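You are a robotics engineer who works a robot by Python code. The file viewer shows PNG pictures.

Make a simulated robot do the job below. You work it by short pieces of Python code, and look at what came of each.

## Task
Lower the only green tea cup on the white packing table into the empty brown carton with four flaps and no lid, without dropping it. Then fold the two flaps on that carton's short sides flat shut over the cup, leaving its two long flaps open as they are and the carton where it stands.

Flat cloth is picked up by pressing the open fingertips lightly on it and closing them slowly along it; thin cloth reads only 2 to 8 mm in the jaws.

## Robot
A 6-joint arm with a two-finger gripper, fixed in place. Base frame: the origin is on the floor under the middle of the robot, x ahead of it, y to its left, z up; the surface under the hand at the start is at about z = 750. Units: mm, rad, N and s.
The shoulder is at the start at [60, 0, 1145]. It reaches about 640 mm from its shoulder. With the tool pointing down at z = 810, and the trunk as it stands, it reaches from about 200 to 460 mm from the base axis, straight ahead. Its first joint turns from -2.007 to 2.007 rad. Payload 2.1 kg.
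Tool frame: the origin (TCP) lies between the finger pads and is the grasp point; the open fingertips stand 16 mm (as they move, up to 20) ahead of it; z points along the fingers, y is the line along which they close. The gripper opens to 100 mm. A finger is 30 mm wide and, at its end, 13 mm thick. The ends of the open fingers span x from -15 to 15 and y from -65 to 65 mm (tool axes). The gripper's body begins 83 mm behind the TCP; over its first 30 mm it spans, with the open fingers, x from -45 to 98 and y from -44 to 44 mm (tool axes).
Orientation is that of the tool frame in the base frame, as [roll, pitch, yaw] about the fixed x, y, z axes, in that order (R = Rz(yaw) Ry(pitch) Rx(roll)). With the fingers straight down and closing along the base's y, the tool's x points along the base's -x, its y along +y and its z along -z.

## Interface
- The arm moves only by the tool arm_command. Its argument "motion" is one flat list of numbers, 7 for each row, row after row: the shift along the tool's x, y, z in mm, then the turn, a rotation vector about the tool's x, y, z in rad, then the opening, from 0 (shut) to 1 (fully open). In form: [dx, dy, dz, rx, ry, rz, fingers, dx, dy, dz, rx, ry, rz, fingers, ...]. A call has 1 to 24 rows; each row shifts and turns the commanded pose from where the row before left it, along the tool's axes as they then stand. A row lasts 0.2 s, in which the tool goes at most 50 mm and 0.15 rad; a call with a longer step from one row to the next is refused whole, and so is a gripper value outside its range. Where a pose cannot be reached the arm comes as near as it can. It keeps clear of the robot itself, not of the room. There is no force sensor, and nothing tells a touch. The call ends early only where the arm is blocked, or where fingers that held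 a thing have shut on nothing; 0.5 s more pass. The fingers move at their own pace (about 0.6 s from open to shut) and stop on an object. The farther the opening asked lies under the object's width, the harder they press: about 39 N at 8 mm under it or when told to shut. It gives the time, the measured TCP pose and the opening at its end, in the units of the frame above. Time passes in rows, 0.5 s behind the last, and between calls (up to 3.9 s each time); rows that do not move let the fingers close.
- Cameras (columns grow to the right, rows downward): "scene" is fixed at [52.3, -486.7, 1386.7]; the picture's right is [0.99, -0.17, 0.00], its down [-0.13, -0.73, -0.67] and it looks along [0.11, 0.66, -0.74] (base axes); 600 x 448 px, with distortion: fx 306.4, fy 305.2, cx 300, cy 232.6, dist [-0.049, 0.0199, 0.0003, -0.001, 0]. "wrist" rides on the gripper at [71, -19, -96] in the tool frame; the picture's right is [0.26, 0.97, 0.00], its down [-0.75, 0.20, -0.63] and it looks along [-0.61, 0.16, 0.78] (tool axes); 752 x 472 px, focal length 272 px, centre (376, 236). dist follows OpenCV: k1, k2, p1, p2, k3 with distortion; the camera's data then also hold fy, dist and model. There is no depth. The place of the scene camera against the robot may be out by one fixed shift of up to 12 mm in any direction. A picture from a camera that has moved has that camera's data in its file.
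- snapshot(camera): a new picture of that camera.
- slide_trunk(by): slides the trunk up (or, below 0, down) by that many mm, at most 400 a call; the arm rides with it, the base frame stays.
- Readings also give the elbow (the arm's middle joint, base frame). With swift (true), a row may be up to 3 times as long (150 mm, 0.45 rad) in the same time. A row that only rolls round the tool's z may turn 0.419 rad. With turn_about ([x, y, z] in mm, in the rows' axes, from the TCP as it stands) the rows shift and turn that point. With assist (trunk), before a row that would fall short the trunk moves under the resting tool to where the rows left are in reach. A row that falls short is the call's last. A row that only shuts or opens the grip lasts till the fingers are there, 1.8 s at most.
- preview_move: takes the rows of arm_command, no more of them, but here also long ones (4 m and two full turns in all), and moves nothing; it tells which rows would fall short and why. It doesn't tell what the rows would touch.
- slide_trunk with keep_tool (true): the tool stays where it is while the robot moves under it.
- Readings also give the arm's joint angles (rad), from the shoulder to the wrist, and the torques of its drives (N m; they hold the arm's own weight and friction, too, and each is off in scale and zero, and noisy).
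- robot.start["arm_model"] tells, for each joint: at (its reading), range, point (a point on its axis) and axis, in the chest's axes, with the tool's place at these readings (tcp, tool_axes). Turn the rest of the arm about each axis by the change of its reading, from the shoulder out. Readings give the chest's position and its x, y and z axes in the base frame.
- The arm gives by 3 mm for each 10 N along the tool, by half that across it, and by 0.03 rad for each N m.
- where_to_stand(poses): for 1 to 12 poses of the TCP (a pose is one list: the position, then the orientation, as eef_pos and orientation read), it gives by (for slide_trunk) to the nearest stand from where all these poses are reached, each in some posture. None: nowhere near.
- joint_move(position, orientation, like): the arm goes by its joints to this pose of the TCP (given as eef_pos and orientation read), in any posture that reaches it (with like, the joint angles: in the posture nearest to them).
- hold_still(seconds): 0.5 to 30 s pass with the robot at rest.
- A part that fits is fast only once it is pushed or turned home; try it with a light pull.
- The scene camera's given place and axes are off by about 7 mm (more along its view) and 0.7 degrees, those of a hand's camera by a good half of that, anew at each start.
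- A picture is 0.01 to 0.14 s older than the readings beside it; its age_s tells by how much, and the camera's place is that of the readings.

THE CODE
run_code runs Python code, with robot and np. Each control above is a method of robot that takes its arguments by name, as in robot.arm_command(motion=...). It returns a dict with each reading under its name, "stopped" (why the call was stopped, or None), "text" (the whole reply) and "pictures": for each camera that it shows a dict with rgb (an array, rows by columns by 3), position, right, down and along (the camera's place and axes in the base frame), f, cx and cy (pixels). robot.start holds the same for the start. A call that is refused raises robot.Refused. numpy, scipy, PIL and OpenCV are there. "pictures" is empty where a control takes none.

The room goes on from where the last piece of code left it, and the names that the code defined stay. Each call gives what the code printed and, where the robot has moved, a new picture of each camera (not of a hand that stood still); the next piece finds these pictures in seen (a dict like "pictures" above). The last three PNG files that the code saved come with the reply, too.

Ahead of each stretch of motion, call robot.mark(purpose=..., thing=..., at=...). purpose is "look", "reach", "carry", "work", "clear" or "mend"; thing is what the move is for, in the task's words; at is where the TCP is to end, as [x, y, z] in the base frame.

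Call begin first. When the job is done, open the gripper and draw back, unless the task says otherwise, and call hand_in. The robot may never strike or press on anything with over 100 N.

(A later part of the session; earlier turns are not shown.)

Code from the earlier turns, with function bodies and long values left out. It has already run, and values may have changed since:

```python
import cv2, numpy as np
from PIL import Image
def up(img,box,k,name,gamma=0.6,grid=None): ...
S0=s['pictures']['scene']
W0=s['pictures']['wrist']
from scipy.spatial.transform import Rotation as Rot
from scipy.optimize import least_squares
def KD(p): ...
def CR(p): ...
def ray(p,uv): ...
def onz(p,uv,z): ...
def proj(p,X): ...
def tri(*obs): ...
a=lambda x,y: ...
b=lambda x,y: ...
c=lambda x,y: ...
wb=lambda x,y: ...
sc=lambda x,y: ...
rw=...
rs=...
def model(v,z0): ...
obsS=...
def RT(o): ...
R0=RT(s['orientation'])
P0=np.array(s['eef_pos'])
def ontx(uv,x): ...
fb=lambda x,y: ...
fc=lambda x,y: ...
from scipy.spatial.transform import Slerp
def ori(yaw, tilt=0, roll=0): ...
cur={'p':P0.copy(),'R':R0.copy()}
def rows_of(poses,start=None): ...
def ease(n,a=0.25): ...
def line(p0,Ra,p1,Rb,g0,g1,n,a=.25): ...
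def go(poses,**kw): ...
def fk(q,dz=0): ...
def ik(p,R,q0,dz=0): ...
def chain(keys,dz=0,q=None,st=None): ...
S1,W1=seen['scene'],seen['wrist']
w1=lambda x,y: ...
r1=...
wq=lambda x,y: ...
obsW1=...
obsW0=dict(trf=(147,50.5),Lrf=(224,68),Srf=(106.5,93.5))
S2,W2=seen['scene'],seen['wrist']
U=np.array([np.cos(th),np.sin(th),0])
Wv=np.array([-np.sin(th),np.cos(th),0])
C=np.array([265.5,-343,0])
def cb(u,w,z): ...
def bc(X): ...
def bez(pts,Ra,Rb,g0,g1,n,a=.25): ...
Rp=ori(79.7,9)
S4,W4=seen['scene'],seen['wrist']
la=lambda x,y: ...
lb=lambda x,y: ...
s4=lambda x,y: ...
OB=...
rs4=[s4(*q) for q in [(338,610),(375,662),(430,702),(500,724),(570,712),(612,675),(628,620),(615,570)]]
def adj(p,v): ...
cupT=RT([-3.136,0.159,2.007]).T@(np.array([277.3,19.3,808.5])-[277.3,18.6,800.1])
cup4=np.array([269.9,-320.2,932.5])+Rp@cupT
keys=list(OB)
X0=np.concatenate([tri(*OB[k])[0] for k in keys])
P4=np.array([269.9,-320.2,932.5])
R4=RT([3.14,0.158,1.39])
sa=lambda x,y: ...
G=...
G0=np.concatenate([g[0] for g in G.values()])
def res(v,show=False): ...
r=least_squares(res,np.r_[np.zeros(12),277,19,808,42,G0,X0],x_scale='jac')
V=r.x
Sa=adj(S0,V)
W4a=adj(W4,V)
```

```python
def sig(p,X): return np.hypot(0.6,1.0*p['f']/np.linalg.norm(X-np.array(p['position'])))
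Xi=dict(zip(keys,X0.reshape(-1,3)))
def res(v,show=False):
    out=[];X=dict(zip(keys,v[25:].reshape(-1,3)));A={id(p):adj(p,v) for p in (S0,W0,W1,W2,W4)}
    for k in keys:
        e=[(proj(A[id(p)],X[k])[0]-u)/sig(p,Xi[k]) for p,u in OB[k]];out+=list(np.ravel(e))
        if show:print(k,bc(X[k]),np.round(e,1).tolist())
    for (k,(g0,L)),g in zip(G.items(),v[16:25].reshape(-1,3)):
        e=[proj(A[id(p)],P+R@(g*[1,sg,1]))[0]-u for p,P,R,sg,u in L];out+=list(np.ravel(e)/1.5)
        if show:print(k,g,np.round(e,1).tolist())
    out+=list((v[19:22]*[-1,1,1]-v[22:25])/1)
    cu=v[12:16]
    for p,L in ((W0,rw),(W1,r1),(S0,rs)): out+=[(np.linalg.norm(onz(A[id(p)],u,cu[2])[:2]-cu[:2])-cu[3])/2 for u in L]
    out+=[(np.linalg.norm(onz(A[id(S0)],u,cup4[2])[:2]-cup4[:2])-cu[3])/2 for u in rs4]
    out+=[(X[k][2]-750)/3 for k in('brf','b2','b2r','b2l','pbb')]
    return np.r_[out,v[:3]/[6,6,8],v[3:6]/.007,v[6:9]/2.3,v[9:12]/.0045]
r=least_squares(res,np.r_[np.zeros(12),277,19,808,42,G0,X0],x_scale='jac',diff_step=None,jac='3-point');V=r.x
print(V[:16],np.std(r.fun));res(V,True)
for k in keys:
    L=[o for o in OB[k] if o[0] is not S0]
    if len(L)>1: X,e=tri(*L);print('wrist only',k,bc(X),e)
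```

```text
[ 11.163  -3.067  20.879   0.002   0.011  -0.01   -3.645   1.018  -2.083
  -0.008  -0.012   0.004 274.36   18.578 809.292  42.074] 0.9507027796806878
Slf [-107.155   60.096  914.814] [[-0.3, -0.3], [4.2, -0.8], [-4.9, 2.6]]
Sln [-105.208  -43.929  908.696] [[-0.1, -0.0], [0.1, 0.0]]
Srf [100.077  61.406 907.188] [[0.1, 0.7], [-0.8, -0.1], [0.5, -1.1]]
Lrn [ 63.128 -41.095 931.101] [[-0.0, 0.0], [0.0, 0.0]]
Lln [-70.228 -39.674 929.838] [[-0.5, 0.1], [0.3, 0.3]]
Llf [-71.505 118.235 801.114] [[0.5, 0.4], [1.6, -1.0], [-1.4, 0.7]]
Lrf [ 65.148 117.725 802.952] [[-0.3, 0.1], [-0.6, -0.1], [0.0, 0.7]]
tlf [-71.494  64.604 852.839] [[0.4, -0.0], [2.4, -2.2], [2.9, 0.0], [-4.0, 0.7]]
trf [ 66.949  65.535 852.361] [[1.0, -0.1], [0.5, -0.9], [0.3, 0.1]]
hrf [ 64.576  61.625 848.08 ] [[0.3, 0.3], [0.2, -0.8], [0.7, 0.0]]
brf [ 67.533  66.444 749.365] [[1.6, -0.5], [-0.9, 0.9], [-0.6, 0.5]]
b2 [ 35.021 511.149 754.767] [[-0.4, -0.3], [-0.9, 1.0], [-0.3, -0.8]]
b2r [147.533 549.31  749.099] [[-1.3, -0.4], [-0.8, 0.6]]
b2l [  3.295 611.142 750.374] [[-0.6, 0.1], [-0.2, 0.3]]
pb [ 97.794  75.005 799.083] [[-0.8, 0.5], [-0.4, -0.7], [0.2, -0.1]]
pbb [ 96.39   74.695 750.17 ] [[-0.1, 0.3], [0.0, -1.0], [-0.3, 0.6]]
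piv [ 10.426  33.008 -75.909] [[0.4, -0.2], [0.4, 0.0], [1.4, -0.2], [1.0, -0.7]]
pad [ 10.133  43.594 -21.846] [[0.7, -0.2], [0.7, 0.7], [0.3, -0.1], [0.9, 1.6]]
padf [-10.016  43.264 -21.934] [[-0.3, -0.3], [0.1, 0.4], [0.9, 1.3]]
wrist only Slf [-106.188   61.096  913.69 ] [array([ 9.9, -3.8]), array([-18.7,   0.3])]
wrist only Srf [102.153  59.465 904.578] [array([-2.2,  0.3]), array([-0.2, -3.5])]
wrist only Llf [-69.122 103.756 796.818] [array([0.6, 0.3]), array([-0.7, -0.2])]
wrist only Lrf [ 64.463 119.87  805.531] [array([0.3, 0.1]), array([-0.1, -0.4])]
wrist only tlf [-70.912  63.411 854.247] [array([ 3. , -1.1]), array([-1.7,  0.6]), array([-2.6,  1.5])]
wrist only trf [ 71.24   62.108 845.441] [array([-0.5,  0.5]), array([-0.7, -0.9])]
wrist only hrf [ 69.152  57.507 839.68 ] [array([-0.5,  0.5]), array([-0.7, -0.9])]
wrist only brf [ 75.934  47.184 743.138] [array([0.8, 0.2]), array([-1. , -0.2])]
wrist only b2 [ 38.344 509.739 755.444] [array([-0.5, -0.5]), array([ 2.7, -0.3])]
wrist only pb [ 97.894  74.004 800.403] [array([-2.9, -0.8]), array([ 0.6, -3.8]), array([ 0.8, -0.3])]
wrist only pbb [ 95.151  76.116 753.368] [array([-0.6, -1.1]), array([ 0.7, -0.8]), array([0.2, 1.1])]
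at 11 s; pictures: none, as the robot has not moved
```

```python
OB['Slf'][1]=(W1,wq(150,664));OB['Sln'].append((W1,wq(108,700)))
r=least_squares(res,np.r_[np.zeros(12),277,19,808,42,G0,X0],x_scale='jac',jac='3-point');V=r.x
print(V[:16],np.std(r.fun));res(V,True)
Sa=adj(S0,V);W4a=adj(W4,V)
for k in('bln','brn'):print(k,bc(onz(Sa,obsS[k],750)))
for k in('tln','trn'):print(k,bc(onz(Sa,obsS[k],852)))
for q in (la(730,135),la(738,630),lb(548,430),lb(378,715)):print('hinge',bc(onz(W4a,q,847)))
```

```text
[  8.845  -3.605  21.581   0.003   0.008  -0.009  -2.761   0.117  -2.478
  -0.004  -0.007   0.002 274.96   18.616 808.705  42.148] 0.7031456495341921
Slf [-107.616   60.975  910.491] [[-0.7, 0.6], [1.7, 0.2], [-1.7, 0.6]]
Sln [-105.585  -43.637  908.723] [[0.1, -0.1], [0.1, 0.1], [-0.1, -0.2]]
Srf [ 99.359  61.455 908.041] [[-0.0, 0.3], [-0.4, 0.0], [0.2, -0.5]]
Lrn [ 62.96  -40.96  931.122] [[0.2, -0.1], [-0.2, -0.1]]
Lln [-71.836 -40.124 931.666] [[-0.9, 0.2], [0.5, 0.4]]
Llf [-72.338 117.702 801.821] [[0.1, 0.5], [1.6, -0.9], [-1.2, 0.7]]
Lrf [ 64.861 117.389 803.994] [[-0.3, -0.1], [-0.1, -0.1], [-0.2, 0.3]]
tlf [-72.281  64.703 854.028] [[0.1, -0.4], [3.0, -2.0], [1.0, 0.5], [-3.0, 0.9]]
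trf [ 66.603  65.505 853.087] [[1.0, -0.3], [0.6, -0.8], [0.1, 0.3]]
hrf [ 64.246  61.587 848.787] [[0.3, 0.1], [0.4, -0.7], [0.5, 0.3]]
brf [ 66.834  65.491 750.562] [[1.7, -0.5], [-0.9, 0.9], [-0.8, 0.7]]
b2 [ 36.553 511.301 753.582] [[-0.2, -0.1], [-0.8, 0.5], [-0.1, -0.5]]
b2r [149.396 548.935 749.149] [[-0.9, -0.4], [-0.6, 0.4]]
b2l [  5.33  610.969 750.126] [[-0.2, 0.0], [-0.1, 0.1]]
pb [ 97.07   74.884 800.643] [[-0.9, 0.1], [-0.3, -0.7], [0.6, 0.0]]
pbb [ 95.823  74.332 751.542] [[-0.3, -0.3], [0.5, -1.0], [0.1, 0.7]]
piv [ 12.018  32.602 -76.135] [[0.2, -0.3], [0.2, 0.1], [0.9, -0.4], [0.6, -0.7]]
pad [ 10.577  43.645 -21.61 ] [[0.0, -0.0], [-0.1, 0.4], [0.4, 0.1], [0.9, 1.7]]
padf [ -9.919  43.43  -21.59 ] [[-0.9, -0.1], [-0.6, 0.3], [1.1, 1.4]]
bln [-73.364 -47.53  750.   ]
brn [ 66.838 -47.824 750.   ]
tln [-71.627 -46.936 852.   ]
trn [ 68.908 -49.628 852.   ]
hinge [-72.314  60.838 847.   ]
hinge [-72.109 -14.215 847.   ]
hinge [ 64.637  61.185 847.   ]
hinge [ 65.57    7.649 847.   ]
at 11 s; pictures: none, as the robot has not moved
```

```python
place=cb(-2.3,5.5,801.7)
robot.mark(purpose='carry',thing='green tea cup',at=place.tolist())
path=bez([cur['p'],cb(-2.3,7,915),cb(-2.3,5.5,900),place],Rp,Rp,.78,.78,11,a=.35)
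print(np.array([bc(p[0]) for p in path]))
r=go(path)
```

```text
[[ -0.247  20.385 930.111]
 [ -0.89   16.103 924.168]
 [ -1.597  11.211 913.031]
 [ -2.028   8.005 896.348]
 [ -2.203   6.553 877.693]
 [ -2.269   5.919 858.99 ]
 [ -2.292   5.639 840.276]
 [ -2.299   5.534 823.375]
 [ -2.3     5.505 811.289]
 [ -2.3     5.5   804.065]
 [ -2.3     5.5   801.7  ]]
time: 13.7
eef_pos: [263.5, -335.0, 802.2]
orientation: [3.14, 0.16, 1.39]
grip_width: 88.5
joint angles: [0.962, 0.946, 0.0, 1.333, -0.166, 0.754, 0.906]
joint torques: [-0.24, -7.58, 0.26, -2.13, -0.21, -0.19, 0.03]
elbow: [174.0, -162.5, 1131.0]
joints allow a turn about the tool's z of: [2.094, -3.84]
trunk travel left (down, up): [-660.0, 330.0]
chest position: [0.9, -0.5, 1024.2]
chest axes: [[1.0, 0.0, -0.0001], [0.0, 1.0, 0.0002], [0.0001, -0.0002, 1.0]]
stopped None err [-0.72   2.177  0.5  ] [-0.003 -0.001 -0.001]
at 14 s; pictures: scene, wrist
```

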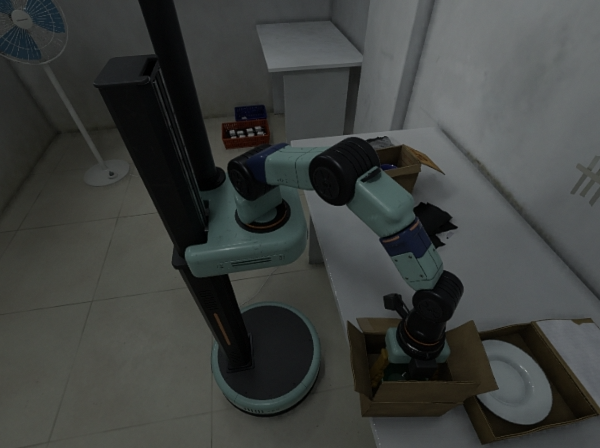

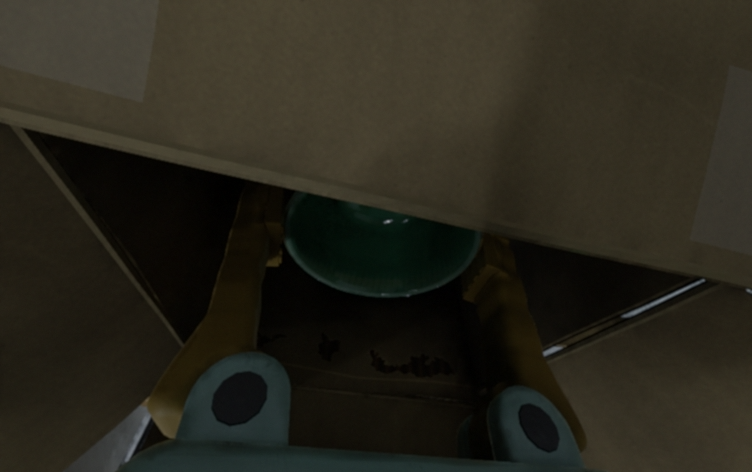

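```python
S5,W5=seen['scene'],seen['wrist']
A=up(S0['rgb'],(335,290,515,430),5,'a.png',gamma=.45,grid=10);B=up(S5['rgb'],(335,290,515,430),5,'a.png',gamma=.45,grid=10)
Image.fromarray(np.hstack([A,B])).save('a.png')
up(W5['rgb'],(0,0,752,472),2,'b.png',gamma=.4,grid=50)
W5a=adj(W5,V)
def plane_line(p,u0,u1):
    o,d0=ray(p,u0);_,d1=ray(p,u1);n=np.cross(d0,d1);n/=np.linalg.norm(n);return n,n@o
def line_at(pl,axis,val):
    A=np.array([p[0] for p in pl]+[axis]);b=np.array([p[1] for p in pl]+[axis@C+val]);return bc(np.linalg.lstsq(A,b,rcond=None)[0])
for nm,(Wa,Wb) in dict(adj=(W4a,W5a),raw=(W4,W5)).items():
    L=[plane_line(Wa,la(730,135),la(738,630)),plane_line(Wb,(18,130),(183,344))]
    Rr=[plane_line(Wa,lb(548,430),lb(378,715)),plane_line(Wb,(715,285),(549,359))]
    print(nm,[line_at(L,Wv,w) for w in (60,0,-40)],[line_at(Rr,Wv,w) for w in (60,0,-40)])
    F=[plane_line(Wa,la(740,128),lb(560,422)),plane_line(Wb,(25,128),(705,279))]
    print([line_at(F,U,u) for u in (-60,60)])
```

```text
adj [array([-71.05,  60.  , 851.33]), array([-71.243,   0.   , 850.106]), array([-71.371, -40.   , 849.29 ])] [array([ 63.02 ,  60.   , 850.211]), array([ 64.293,  -0.   , 849.765]), array([ 65.141, -40.   , 849.468])]
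[array([-60.   ,  63.757, 853.385]), array([ 60.   ,  64.37 , 853.273])]
raw [array([-68.783,  60.   , 849.358]), array([-69.394,   0.   , 848.419]), array([-69.801, -40.   , 847.793])] [array([ 65.323,  60.   , 848.52 ]), array([ 66.179,   0.   , 848.356]), array([ 66.75 , -40.   , 848.247])]
[array([-60.   ,  61.905, 850.684]), array([ 60.   ,  61.684, 850.337])]
at 14 s; pictures: a.png, b.png
```

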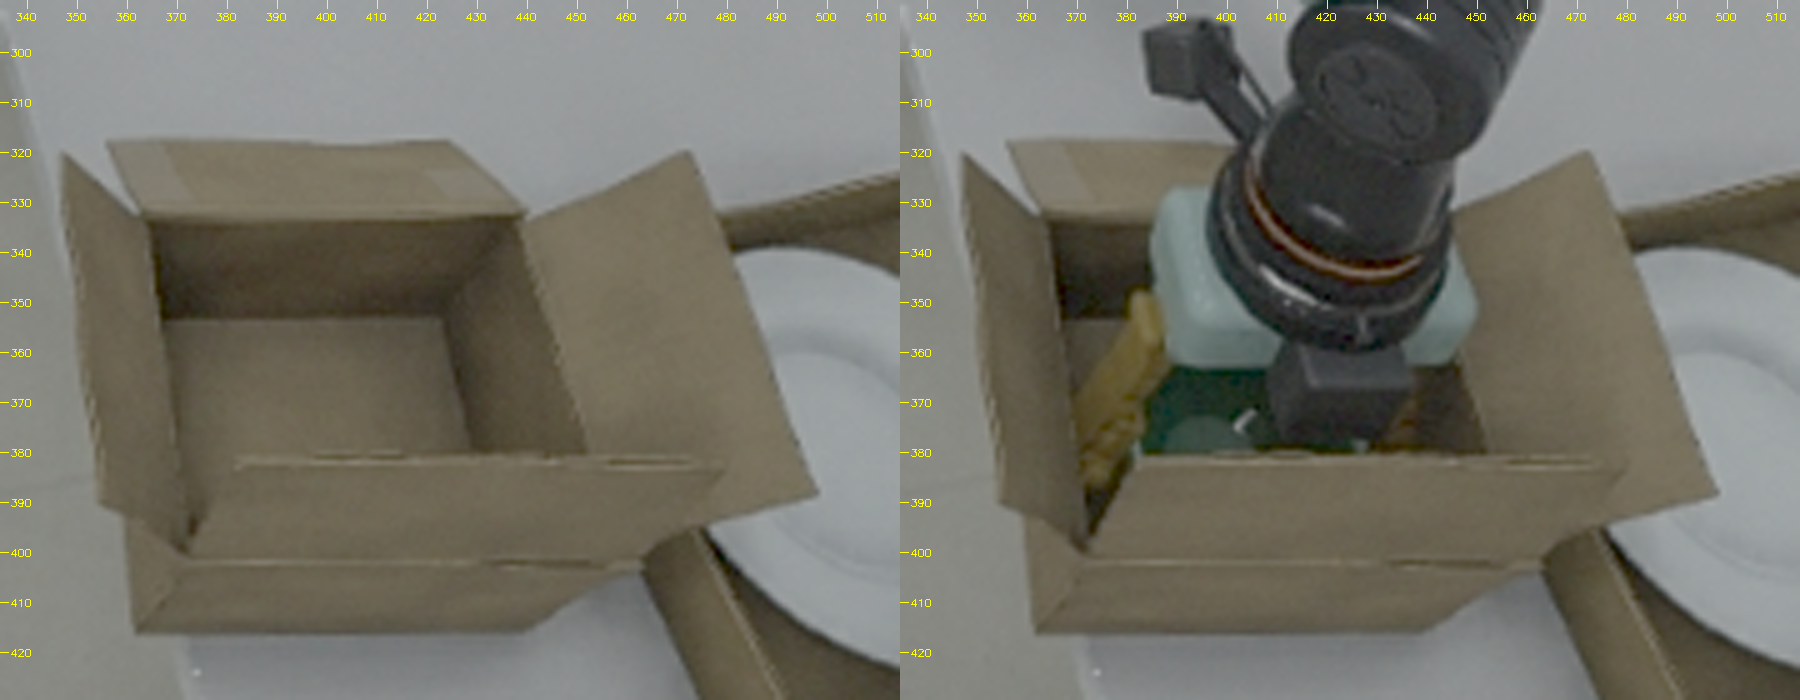

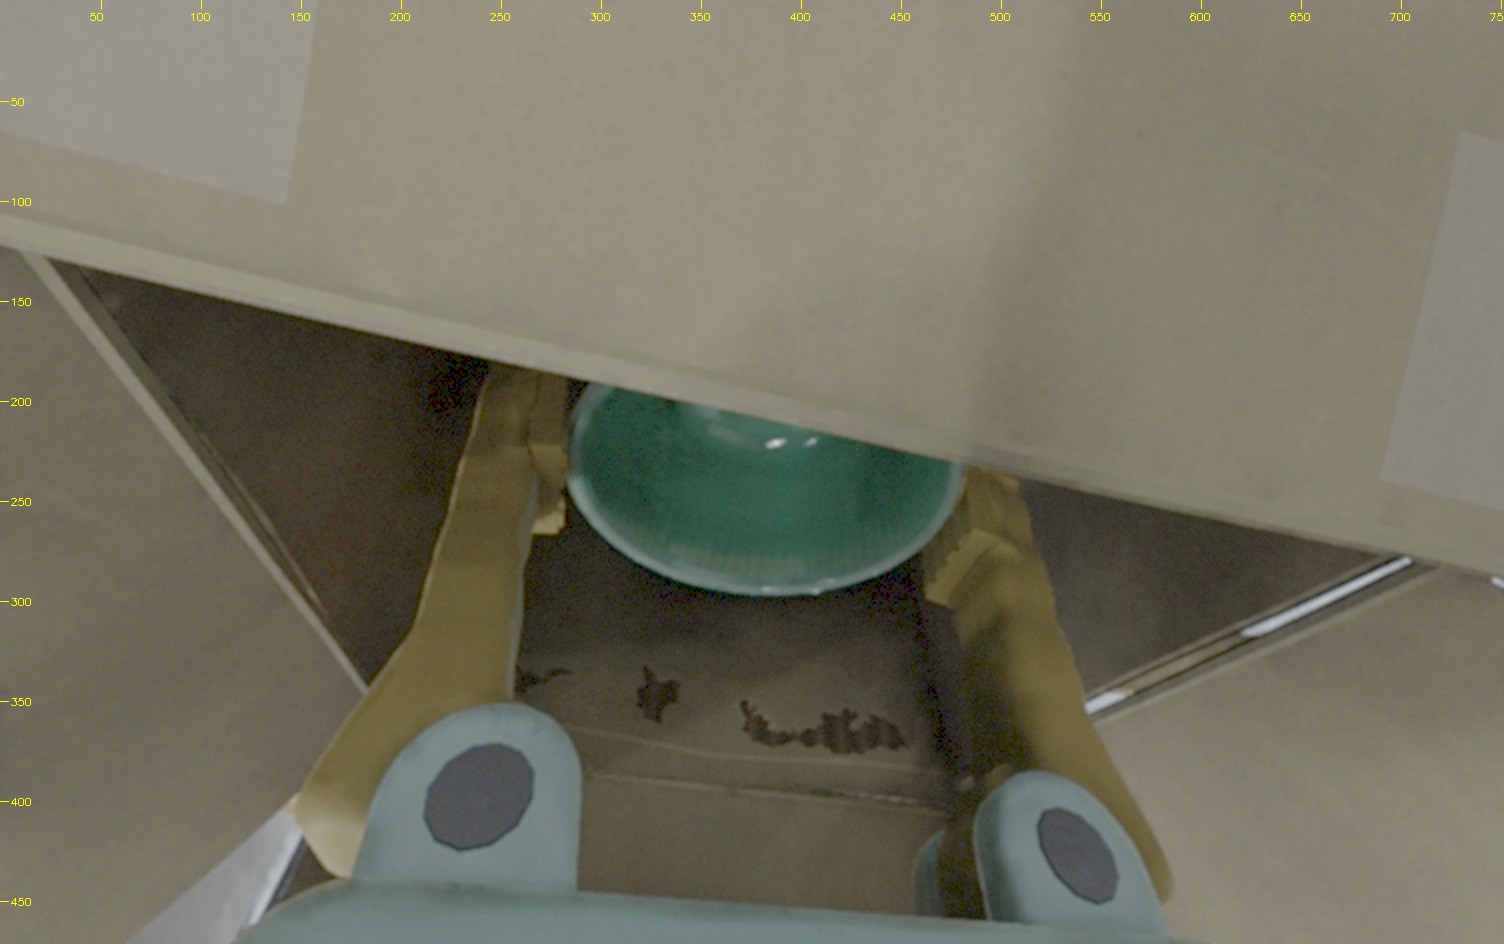

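```python
robot.mark(purpose='clear',thing='green tea cup',at=cb(-3,7,890).tolist())
p=cur['p']-[0,0,.6]
TIP=np.array([0,58.5,9.5])
def tcpF(u,w,z,R): return cb(u,w,z)-R@TIP
from scipy.interpolate import PchipInterpolator
def spline(pts,Ra,Rb,g,n,a=.25):
    pts=np.array(pts,float);L=np.r_[0,np.cumsum(np.linalg.norm(np.diff(pts,axis=0),axis=1))];L/=L[-1]
    f=PchipInterpolator(L,pts);sl=Slerp([0,1],Rot.from_matrix([Ra,Rb]))
    return [(f(min(e,1)),sl(min(e,1)).as_matrix(),g) for e in ease(n,a)]
behind=tcpF(-123,7,893,Rp)
way=spline([p,cb(-2.3,5.5,850),cb(-3,6,890),cb(-14,7,926),cb(-45,7,945),cb(-100,7,948),cb(-155,7,944),cb(-178,7,928),behind],Rp,Rp,.945,18,a=.2)
way=[(q,R,1.0 if i>5 else g) for i,(q,R,g) in enumerate(way)]
print(np.array([np.r_[bc(q[0]),q[2]] for q in way]))
rel=[(p,Rp,.78),(p,Rp,.945)]
pv=robot.preview_move(motion=rows_of(rel+way))['text'];print(pv)
r=go(rel)
if r['grip_width']>92 and 'would fall short' not in pv:
    robot.mark(purpose='reach',thing='short flap of the carton nearer the robot',at=behind.tolist())
    r=go(way)
```

```text
[[  -2.3      5.5    804.398    0.945]
 [  -2.3      5.5    814.006    0.945]
 [  -2.3      5.5    829.921    0.945]
 [  -2.301    5.501  851.581    0.945]
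 [  -2.57     5.711  874.419    0.945]
 [  -3.69     6.158  897.086    0.945]
 [ -10.625    6.783  919.824    1.   ]
 [ -24.198    7.137  935.998    1.   ]
 [ -46.029    7.     945.116    1.   ]
 [ -68.161    7.     947.       1.   ]
 [ -91.388    7.     947.923    1.   ]
 [-114.434    7.     947.723    1.   ]
 [-137.665    7.     946.173    1.   ]
 [-159.238    6.962  942.903    1.   ]
 [-177.367    6.886  929.518    1.   ]
 [-180.541    7.831  916.072    1.   ]
 [-181.418    8.337  905.917    1.   ]
 [-181.5      8.486  902.383    1.   ]]
every row is in reach
time: 14.6
eef_pos: [264.8, -337.4, 801.8]
orientation: [3.14, 0.16, 1.39]
grip_width: 94.4
joint angles: [0.96, 0.949, 0.0, 1.333, -0.168, 0.752, 0.908]
joint torques: [0.18, -8.03, 0.19, -2.23, -0.1, -0.19, -0.05]
elbow: [173.0, -159.1, 1128.7]
joints allow a turn about the tool's z of: [2.094, -3.84]
trunk travel left (down, up): [-660.0, 330.0]
chest position: [0.9, -0.4, 1024.1]
chest axes: [[1.0, 0.0, -0.0001], [0.0, 1.0, 0.0001], [0.0001, -0.0001, 1.0]]
stopped None err [ 0.58  -0.223  0.7  ] [-0.003 -0.001 -0.001]
time: 18.7
eef_pos: [87.7, -300.7, 902.9]
orientation: [3.138, 0.162, 1.388]
grip_width: 99.8
joint angles: [1.447, 0.298, 0.0, 1.962, -0.068, 0.726, 0.354]
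joint torques: [0.08, -5.5, 0.21, -2.26, -0.1, -0.23, -0.01]
elbow: [71.0, -91.9, 1225.2]
joints allow a turn about the tool's z of: [2.618, -3.316]
trunk travel left (down, up): [-660.0, 330.0]
chest position: [0.8, -0.3, 1024.2]
chest axes: [[1.0, 0.0, 0.0], [0.0, 1.0, 0.0], [0.0, 0.0, 1.0]]
stopped None err [-0.742  1.498  0.517] [-0.005 -0.003 -0.002]
at 19 s; pictures: scene, wrist
```

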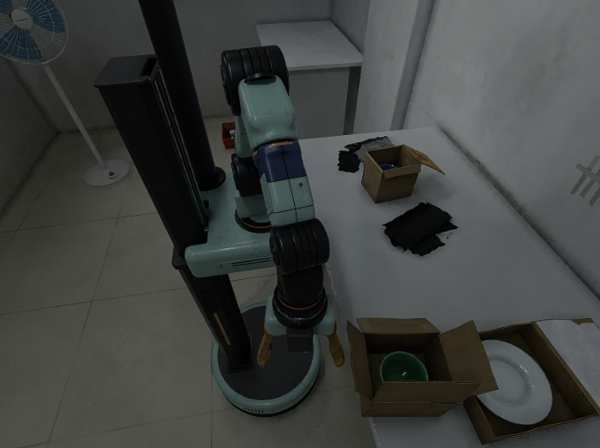

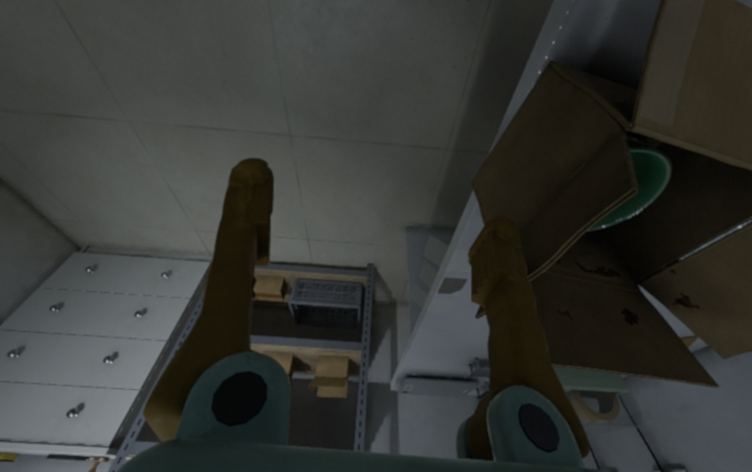

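```python
S6,W6=seen['scene'],seen['wrist']
def gray(p): return cv2.GaussianBlur(p['rgb'].astype(np.float32).mean(2),(0,0),.7)
def shift(p,box):
    x0,y0,x1,y1=box;k=8;m=8
    T=cv2.resize(gray(S0)[y0:y1,x0:x1],None,fx=k,fy=k,interpolation=cv2.INTER_CUBIC)
    I=cv2.resize(gray(p)[y0-m:y1+m,x0-m:x1+m],None,fx=k,fy=k,interpolation=cv2.INTER_CUBIC)
    _,v,_,l=cv2.minMaxLoc(cv2.matchTemplate(I,T,cv2.TM_CCOEFF_NORMED));return (l[0]/k-m,l[1]/k-m,round(v,2))
def check(p): print({n:shift(p,bx) for n,bx in dict(bln=(354,408,368,423),brn=(432,409,448,423),Llf=(352,311,366,323),Lln=(377,376,390,388)).items()})
check(S6)
def arcF(side,phi,r=52,off=7.5):
    H={-1:(-71.5,848.5),1:(66.,848.5)}[side];f=np.radians(phi)
    return H[0]-side*(r*np.sin(f)-off*np.cos(f)),H[1]+r*np.cos(f)+off*np.sin(f)
def arcP(side,phi,R,w=7,r=52):
    u,z=arcF(side,phi,r);return tcpF(u,w,z,R)
robot.mark(purpose='work',thing='short flap of the carton nearer the robot',at=arcP(-1,93,Rp).tolist())
way=spline([cur['p'],tcpF(-109,7,891,Rp)]+[arcP(-1,f,Rp,r=54) for f in (-20,-10,0,10,18)],Rp,Rp,1,8)
r=go(way)
S7=robot.snapshot(camera='scene')['pictures']['scene'];check(S7)
A=up(S6['rgb'],(315,290,515,430),4,'a.png',gamma=.45,grid=10);B=up(S7['rgb'],(315,290,515,430),4,'a.png',gamma=.45,grid=10)
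Image.fromarray(np.hstack([A,B])).save('a.png')
```

```text
{'bln': (0.0, 0.125, 1.0), 'brn': (0.0, 0.0, 1.0), 'Llf': (0.375, 0.25, 0.93), 'Lln': (-2.25, 5.0, 0.56)}
time: 20.6
eef_pos: [147.7, -311.6, 911.4]
orientation: [3.14, 0.162, 1.388]
grip_width: 99.8
joint angles: [1.244, 0.38, 0.0, 1.785, -0.105, 0.838, 0.572]
joint torques: [0.44, -5.91, 0.2, -2.83, 0.01, -0.17, -0.08]
elbow: [94.6, -102.0, 1213.8]
joints allow a turn about the tool's z of: [2.443, -3.491]
trunk travel left (down, up): [-660.0, 330.0]
chest position: [0.8, -0.3, 1024.2]
chest axes: [[1.0, 0.0, 0.0], [0.0, 1.0, -0.0001], [0.0, 0.0001, 1.0]]
stopped None err [-0.812  1.515 -0.158] [-0.005 -0.001 -0.003]
{'bln': (0.125, 0.125, 1.0), 'brn': (0.0, 0.0, 1.0), 'Llf': (-2.0, 1.25, 0.55), 'Lln': (-7.0, -2.25, 0.44)}
at 21 s; pictures: scene, wrist, a.png
```

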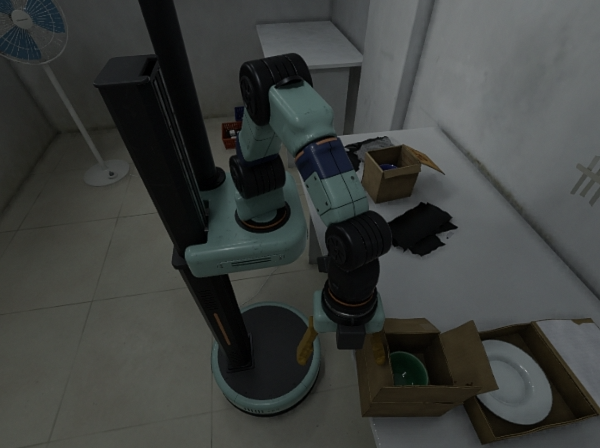

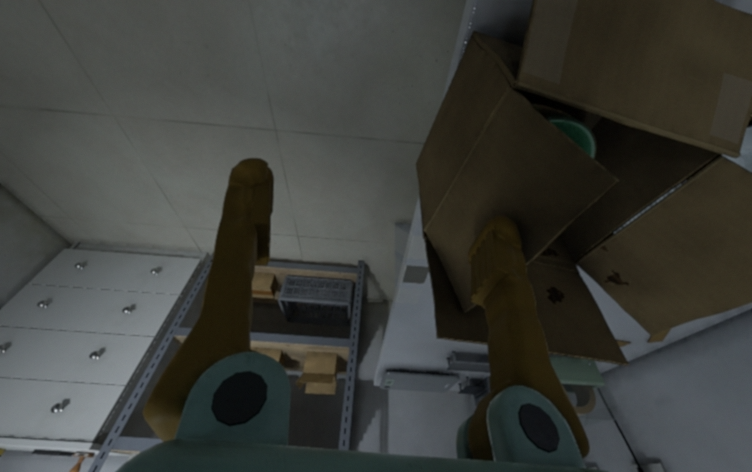

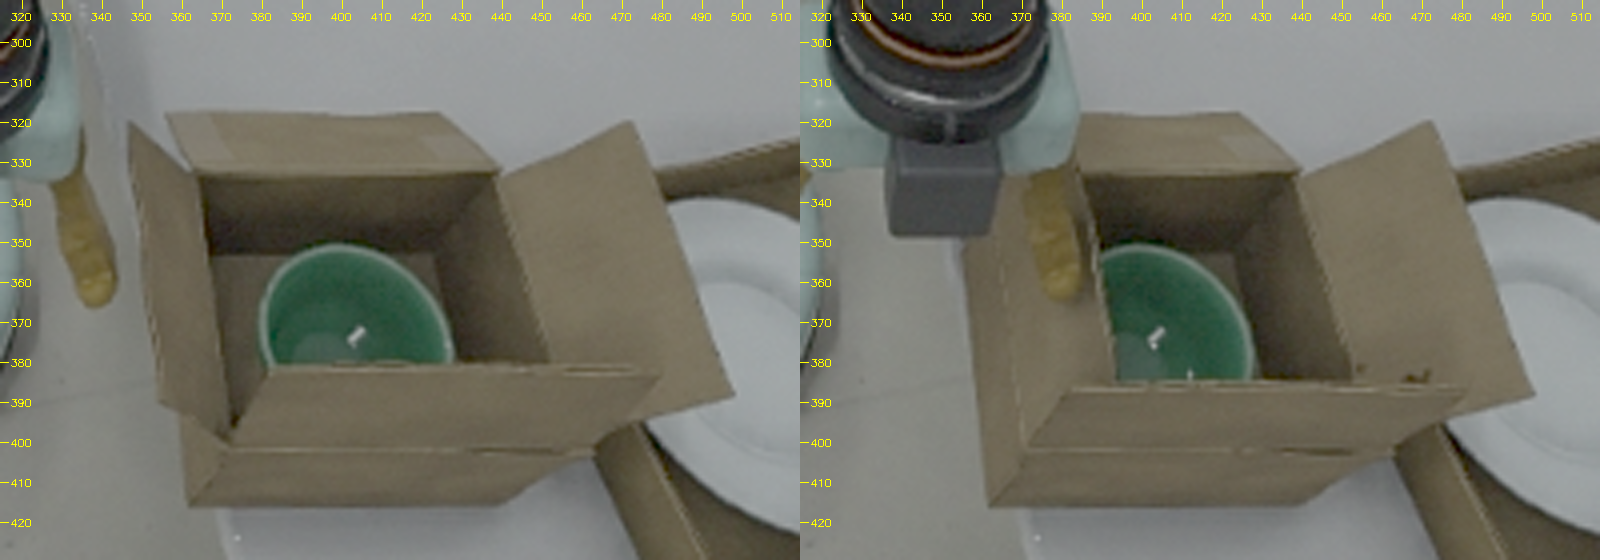

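```python
W7=seen['wrist']
way=spline([cur['p']]+[arcP(-1,f,Rp,r=53) for f in (30,42,54,66,78,88,95)],Rp,Rp,1,9,a=.3)
r=go(way)
S8=robot.snapshot(camera='scene')['pictures']['scene'];check(S8)
A=up(S7['rgb'],(315,290,515,430),4,'a.png',gamma=.45,grid=10);B=up(S8['rgb'],(315,290,515,430),4,'a.png',gamma=.45,grid=10)
Image.fromarray(np.hstack([A,B])).save('a.png')
W8=robot.snapshot(camera='wrist')['pictures']['wrist']
up(W8['rgb'],(0,0,752,472),2,'b.png',gamma=.45,grid=50)
```

```text
time: 22.7
eef_pos: [192.6, -319.3, 859.9]
orientation: [3.138, 0.162, 1.388]
grip_width: 99.8
joint angles: [1.121, 0.581, 0.0, 1.724, -0.143, 0.709, 0.735]
joint torques: [0.43, -6.87, 0.29, -2.21, -0.01, -0.19, -0.06]
elbow: [122.4, -127.8, 1190.1]
joints allow a turn about the tool's z of: [2.269, -3.665]
trunk travel left (down, up): [-660.0, 330.0]
chest position: [0.8, -0.3, 1024.2]
chest axes: [[1.0, 0.0, 0.0], [0.0, 1.0, 0.0], [0.0, 0.0, 1.0]]
stopped None err [ 0.897  1.664 -0.835] [-0.005 -0.003 -0.002]
{'bln': (0.125, 0.125, 1.0), 'brn': (0.0, 0.0, 1.0), 'Llf': (-5.375, -8.0, 0.53), 'Lln': (5.75, 5.375, 0.57)}
at 23 s; pictures: scene, wrist, a.png, b.png
```

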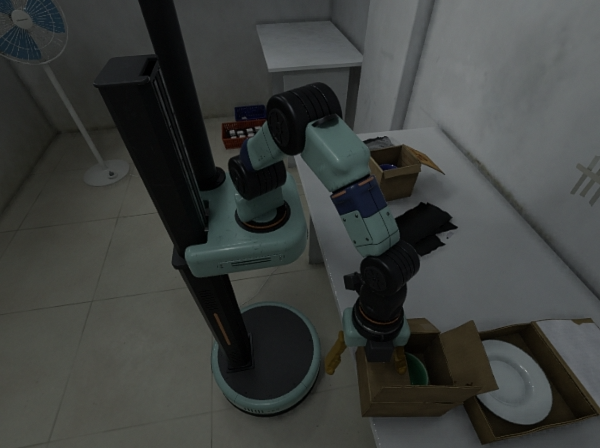

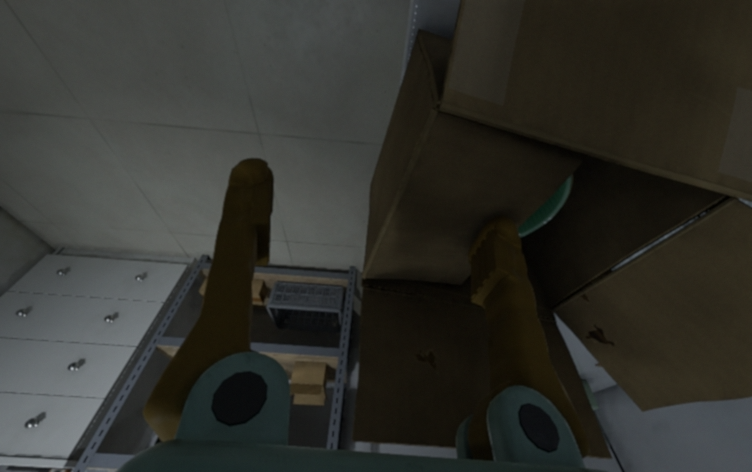

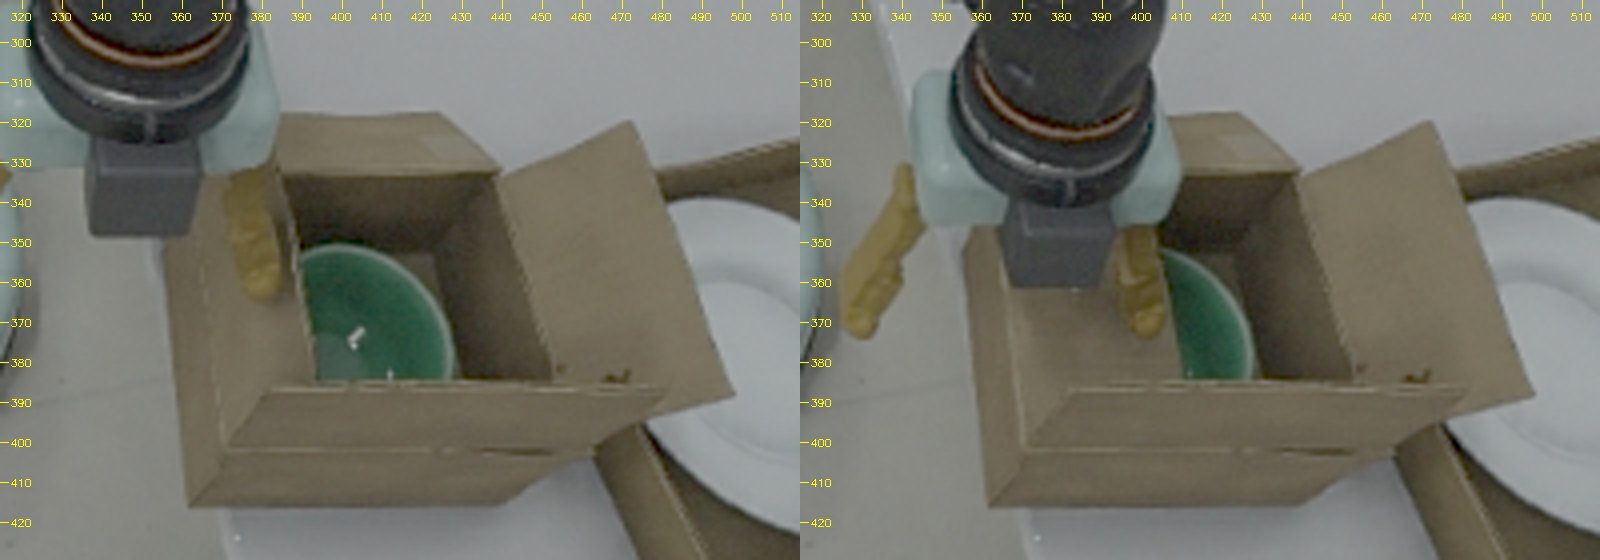

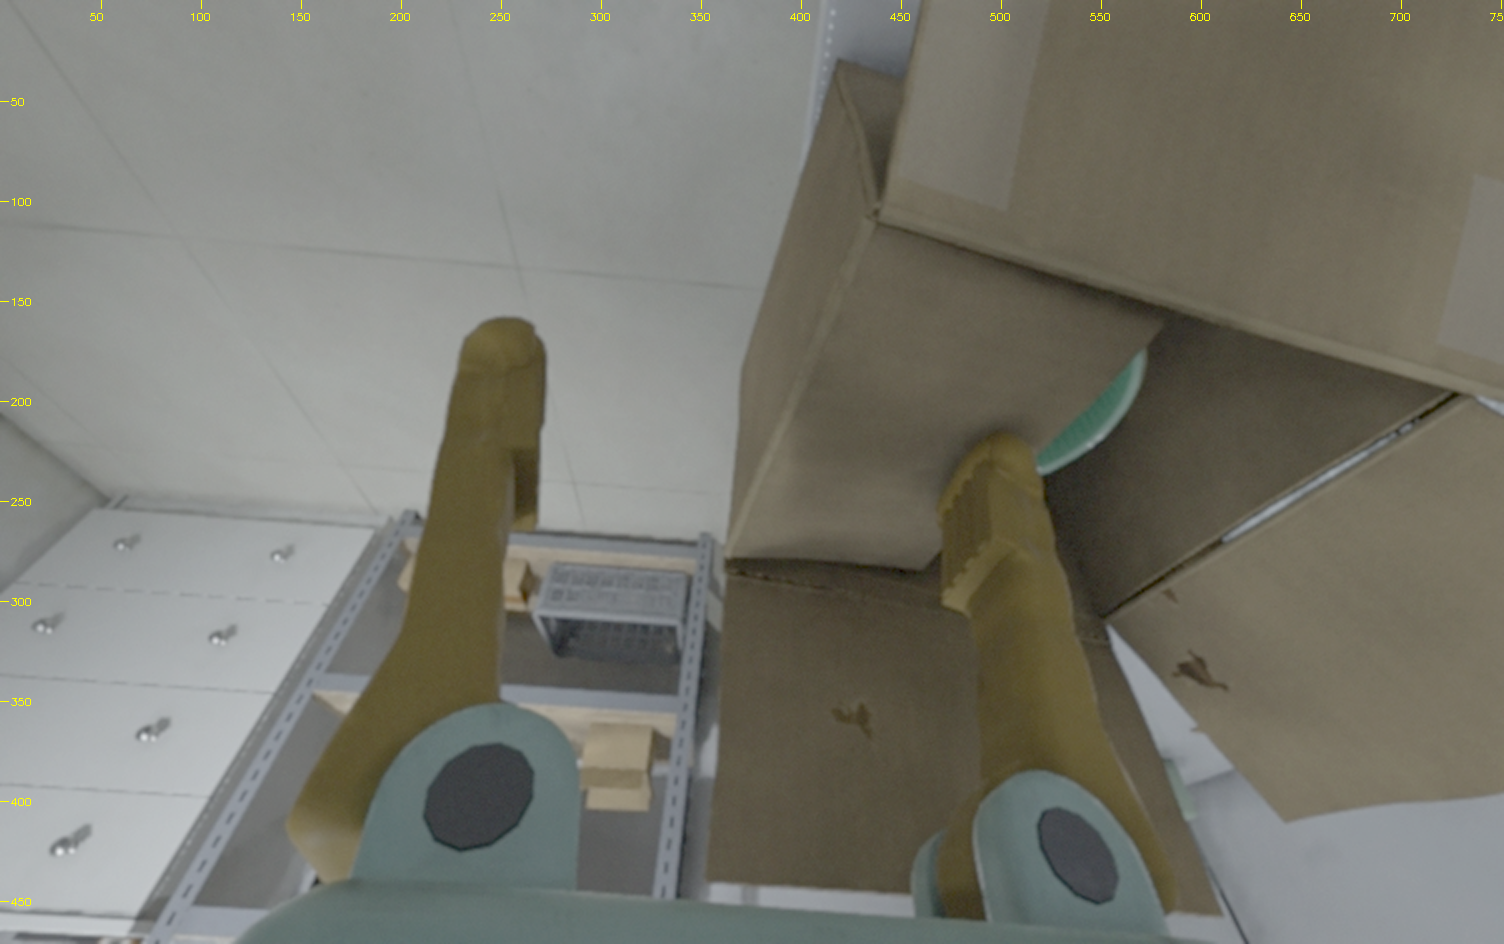

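```python
def onw(p,uv,w):
    o,d=ray(p,uv);return bc(o+d*(w-(o-C)@Wv)/(d@Wv))
W8a=adj(W8,V)
for nm,q in dict(tip=(922,570),hinge=(729,556),Lhl=(728,572),Lhr=(1108,643),rh=(1108,622),Srn=(1286,822)).items(): print(nm,onw(W8a,c(*q),-43.6),onw(W8a,c(*q),-47.5))
print('Srn',bc(tri((W8a,c(1286,822)),(Sa,obsS['Srn']))[0]),'Lln',bc(tri((W8a,c(706,881)),(adj(W7,V),(438,337)),(Sa,(382,386.5)))[0]))
q8=np.array(r['joint angles'])
for tl in (9,13,16):
    Rq=ori(79.7,tl);print(tl)
    chain([(tcpF(30,10,925,Rq),Rq),(tcpF(115,10,928,Rq),Rq),(tcpF(122,10,892,Rq),Rq),(arcP(1,0,Rq),Rq),(arcP(1,90,Rp),Rp)],-123,q8)
```

```text
tip [ -4.737 -43.6   842.487] [ -2.139 -47.5   839.649]
hinge [-72.291 -43.6   850.782] [-71.56  -47.5   848.173]
Lhl [-72.209 -43.6   856.555] [-71.476 -47.5   854.106]
Lhr [ 62.428 -43.6   858.412] [ 66.883 -47.5   856.014]
rh [ 66.41  -43.6   849.925] [ 70.976 -47.5   847.292]
Srn [100.5   -43.6   908.031] [106.007 -47.5   907.004]
Srn [ 99.128 -42.988 908.081] Lln [-71.569 -45.998 932.404]
9
[ 239.513 -326.603  934.383] [ 1.004  0.592  0.     1.31  -0.118  1.126  0.791] 0.0
[ 323.143 -341.801  937.383] [ 0.851  1.125  0.     0.284 -0.123  1.62   0.886] 3.8
[ 330.03  -343.053  901.383] [ 0.84   1.211  0.     0.284 -0.124  1.546  0.907] 1.0
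[ 281.776 -337.333  909.883] [ 0.925  0.804  0.     1.048 -0.125  1.185  0.866] 0.0
[ 223.234 -326.694  865.383] [ 1.045  0.666  0.     1.538 -0.139  0.823  0.795] 0.0
13
[ 239.629 -325.963  934.257] [ 0.972  0.538  0.     1.418 -0.185  1.03   0.862] 0.0
[ 323.26  -341.161  937.257] [ 0.82   0.987  0.     0.574 -0.183  1.445  0.941] 0.0
[ 330.147 -342.412  901.257] [ 0.81   1.021  0.     0.684 -0.19   1.306  0.978] 0.0
[ 281.892 -336.692  909.757] [ 0.894  0.743  0.     1.176 -0.194  1.08   0.936] 0.0
[ 223.234 -326.694  865.383] [ 1.045  0.666  0.     1.538 -0.139  0.823  0.795] 0.0
16
[ 239.716 -325.489  934.132] [ 0.947  0.503  0.     1.492 -0.244  0.964  0.925] 0.0
[ 323.346 -340.687  937.132] [ 0.796  0.9    0.     0.759 -0.234  1.324  0.993] 0.0
[ 330.233 -341.939  901.132] [ 0.786  0.955  0.     0.83  -0.245  1.205  1.035] 0.0
[ 281.978 -336.218  909.632] [ 0.87   0.706  0.     1.261 -0.254  1.009  0.999] 0.0
[ 223.234 -326.694  865.383] [ 1.045  0.666  0.     1.538 -0.139  0.823  0.795] 0.0
at 23 s; pictures: none, as the robot has not moved
```

```python
Rq=ori(79.7,14)
hook=tcpF(119,8,893,Rq)
robot.mark(purpose='reach',thing='short flap of the carton farther from the robot',at=hook.tolist())
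way=spline([cur['p'],tcpF(-12,7,875,Rp),tcpF(20,8,908,Rq),tcpF(62,8,927,Rq),tcpF(100,8,931,Rq),tcpF(117,8,919,Rq),hook],Rp,Rq,1,13,a=.25)
print(np.array([bc(q[0]+q[1]@TIP) for q in way]))
pv=robot.preview_move(motion=rows_of(way))['text'];print(pv)
if 'would fall short' not in pv:
    r=go(way)
    S9=robot.snapshot(camera='scene')['pictures']['scene'];check(S9)
    A=up(S8['rgb'],(315,290,515,430),4,'a.png',gamma=.45,grid=10);B=up(S9['rgb'],(315,290,515,430),4,'a.png',gamma=.45,grid=10)
    Image.fromarray(np.hstack([A,B])).save('a.png')
    W9=robot.snapshot(camera='wrist')['pictures']['wrist']
    up(W9['rgb'],(0,0,752,472),2,'b.png',gamma=.45,grid=50)
```

```text
[[-17.657   6.951 854.803]
 [-15.616   6.89  864.562]
 [-10.168   6.941 878.77 ]
 [  3.064   7.677 894.746]
 [ 19.833   8.522 907.773]
 [ 37.656   8.629 918.287]
 [ 57.242   8.375 925.902]
 [ 77.773   8.278 929.298]
 [ 98.327   8.195 930.94 ]
 [116.39    8.113 920.64 ]
 [118.513   8.05  907.108]
 [118.969   8.012 896.711]
 [119.      8.    893.   ]]
every row is in reach
time: 25.9
eef_pos: [326.7, -341.5, 903.1]
orientation: [3.138, 0.248, 1.389]
grip_width: 99.8
joint angles: [0.808, 0.956, 0.0, 0.815, -0.211, 1.229, 1.0]
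joint torques: [-0.17, -8.72, 0.17, -3.12, -0.31, -0.14, -0.02]
elbow: [192.4, -142.9, 1124.3]
joints allow a turn about the tool's z of: [1.92, -4.014]
trunk travel left (down, up): [-660.0, 330.0]
chest position: [0.8, -0.4, 1024.2]
chest axes: [[1.0, 0.0, 0.0], [0.0, 1.0, 0.0001], [0.0, -0.0001, 1.0]]
stopped None err [-0.166  2.185  0.882] [-0.004 -0.003 -0.001]
{'bln': (0.125, 0.125, 1.0), 'brn': (0.0, 0.0, 1.0), 'Llf': (0.125, 0.125, 1.0), 'Lln': (0.5, -6.875, 0.61)}
at 26 s; pictures: scene, wrist, a.png, b.png
```

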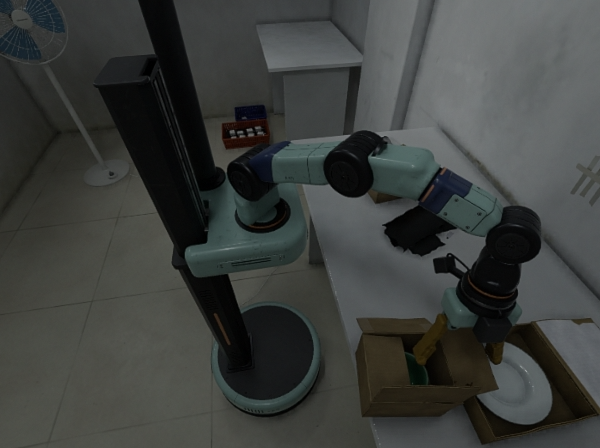

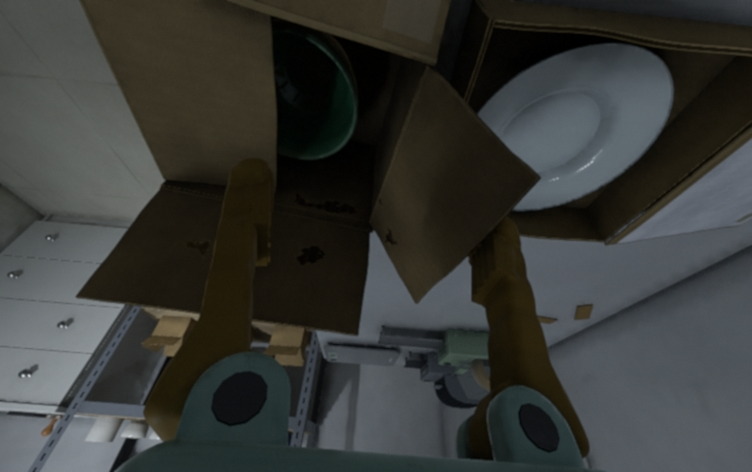

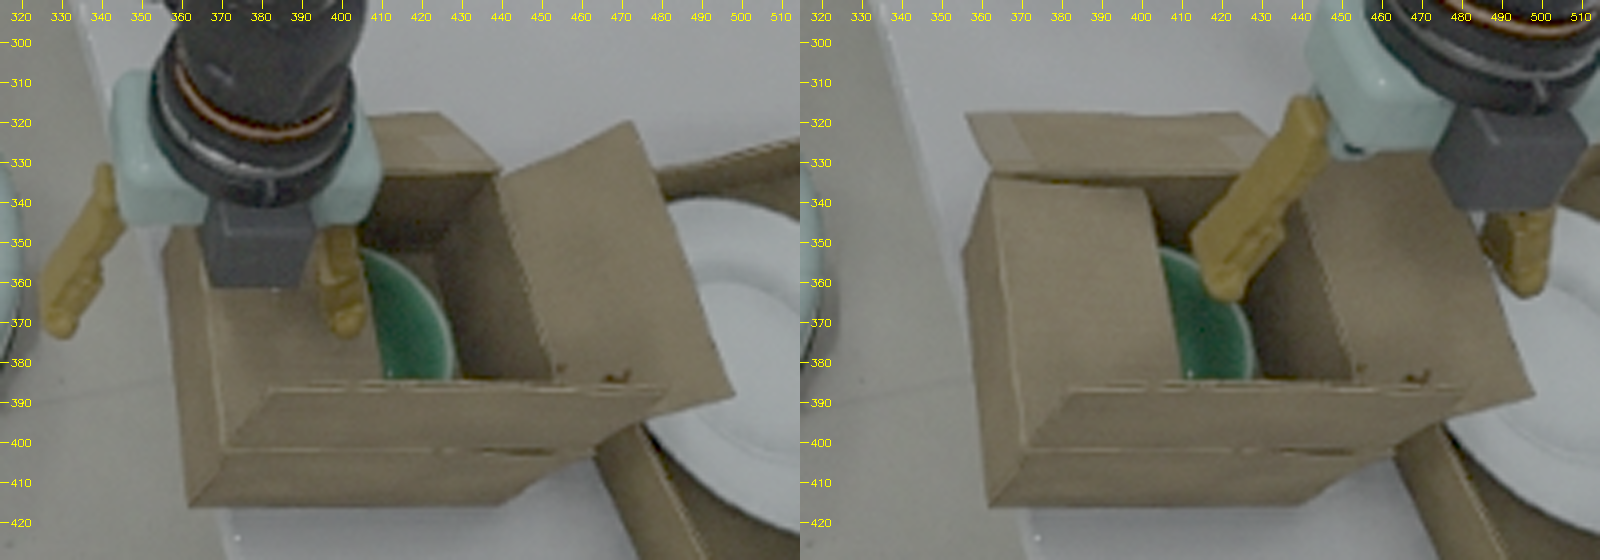

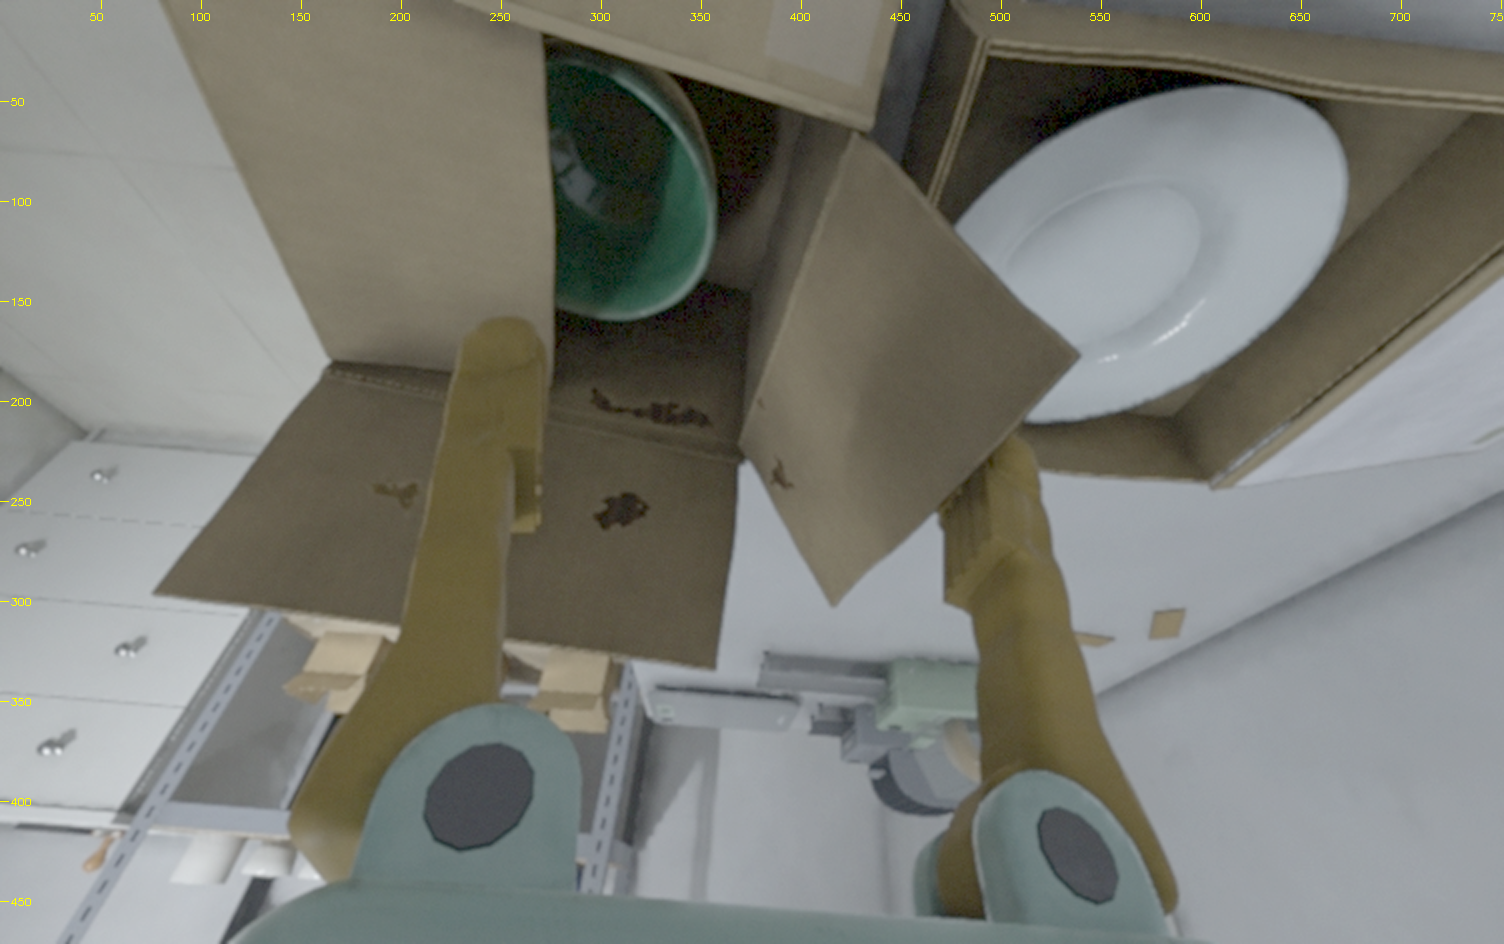

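```python
W9a=adj(W9,V);S9a=adj(S9,V)
# free edge of the first flap from two wrist views, and its crease
tipL=[plane_line(W8a,c(1165,322),c(922,570)),plane_line(W9a,c(542,35),c(553,385))]
tipM=[plane_line(W8a,c(1120,360),c(1045,440)),plane_line(W9a,c(548,130),c(555,260))]
hin=[plane_line(W8a,c(878,222),c(733,555)),plane_line(W9a,c(162,0),c(331,360))]
for n,L in(('tip',tipL),('tipmid',tipM),('hinge',hin)): print(n,[line_at(L,Wv,w) for w in (58,10,-42)])
print(onw(W9a,c(331,360),-43.6),onw(W9a,c(452,372),-43.6),onw(W9a,c(552,386),-43.6))
A=up(S9['rgb'],(350,320,460,400),10,'a.png',gamma=.45,grid=10)
for ang,col in((90,(255,0,0)),(97,(0,255,0)),(104,(0,128,255))):
    for w in (61,30,0):
        f=np.radians(ang);q=proj(S9a,cb(-71.5+67.5*np.sin(f),w,850+67.5*np.cos(f)))[0]
        cv2.circle(A,(int((q[0]-350+.5)*10),int((q[1]-320+.5)*10)),3,col,-1)
q=proj(S9a,cb(-72,61,850))[0];cv2.circle(A,(int((q[0]-350+.5)*10),int((q[1]-320+.5)*10)),3,(255,255,0),-1)
Image.fromarray(A).save('a.png')
```

```text
tip [array([ -4.363,  58.   , 843.981]), array([ -4.863,  10.   , 843.619]), array([ -5.404, -42.   , 843.226])]
tipmid [array([ -4.667,  58.   , 842.359]), array([ -3.912,  10.   , 841.743]), array([ -3.095, -42.   , 841.077])]
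hinge [array([-71.779,  58.   , 852.577]), array([-71.79 ,  10.   , 852.659]), array([-71.802, -42.   , 852.749])]
[-71.22  -43.6   853.431] [-37.186 -43.6   847.393] [ -5.607 -43.6   843.769]
at 26 s; pictures: a.png
```

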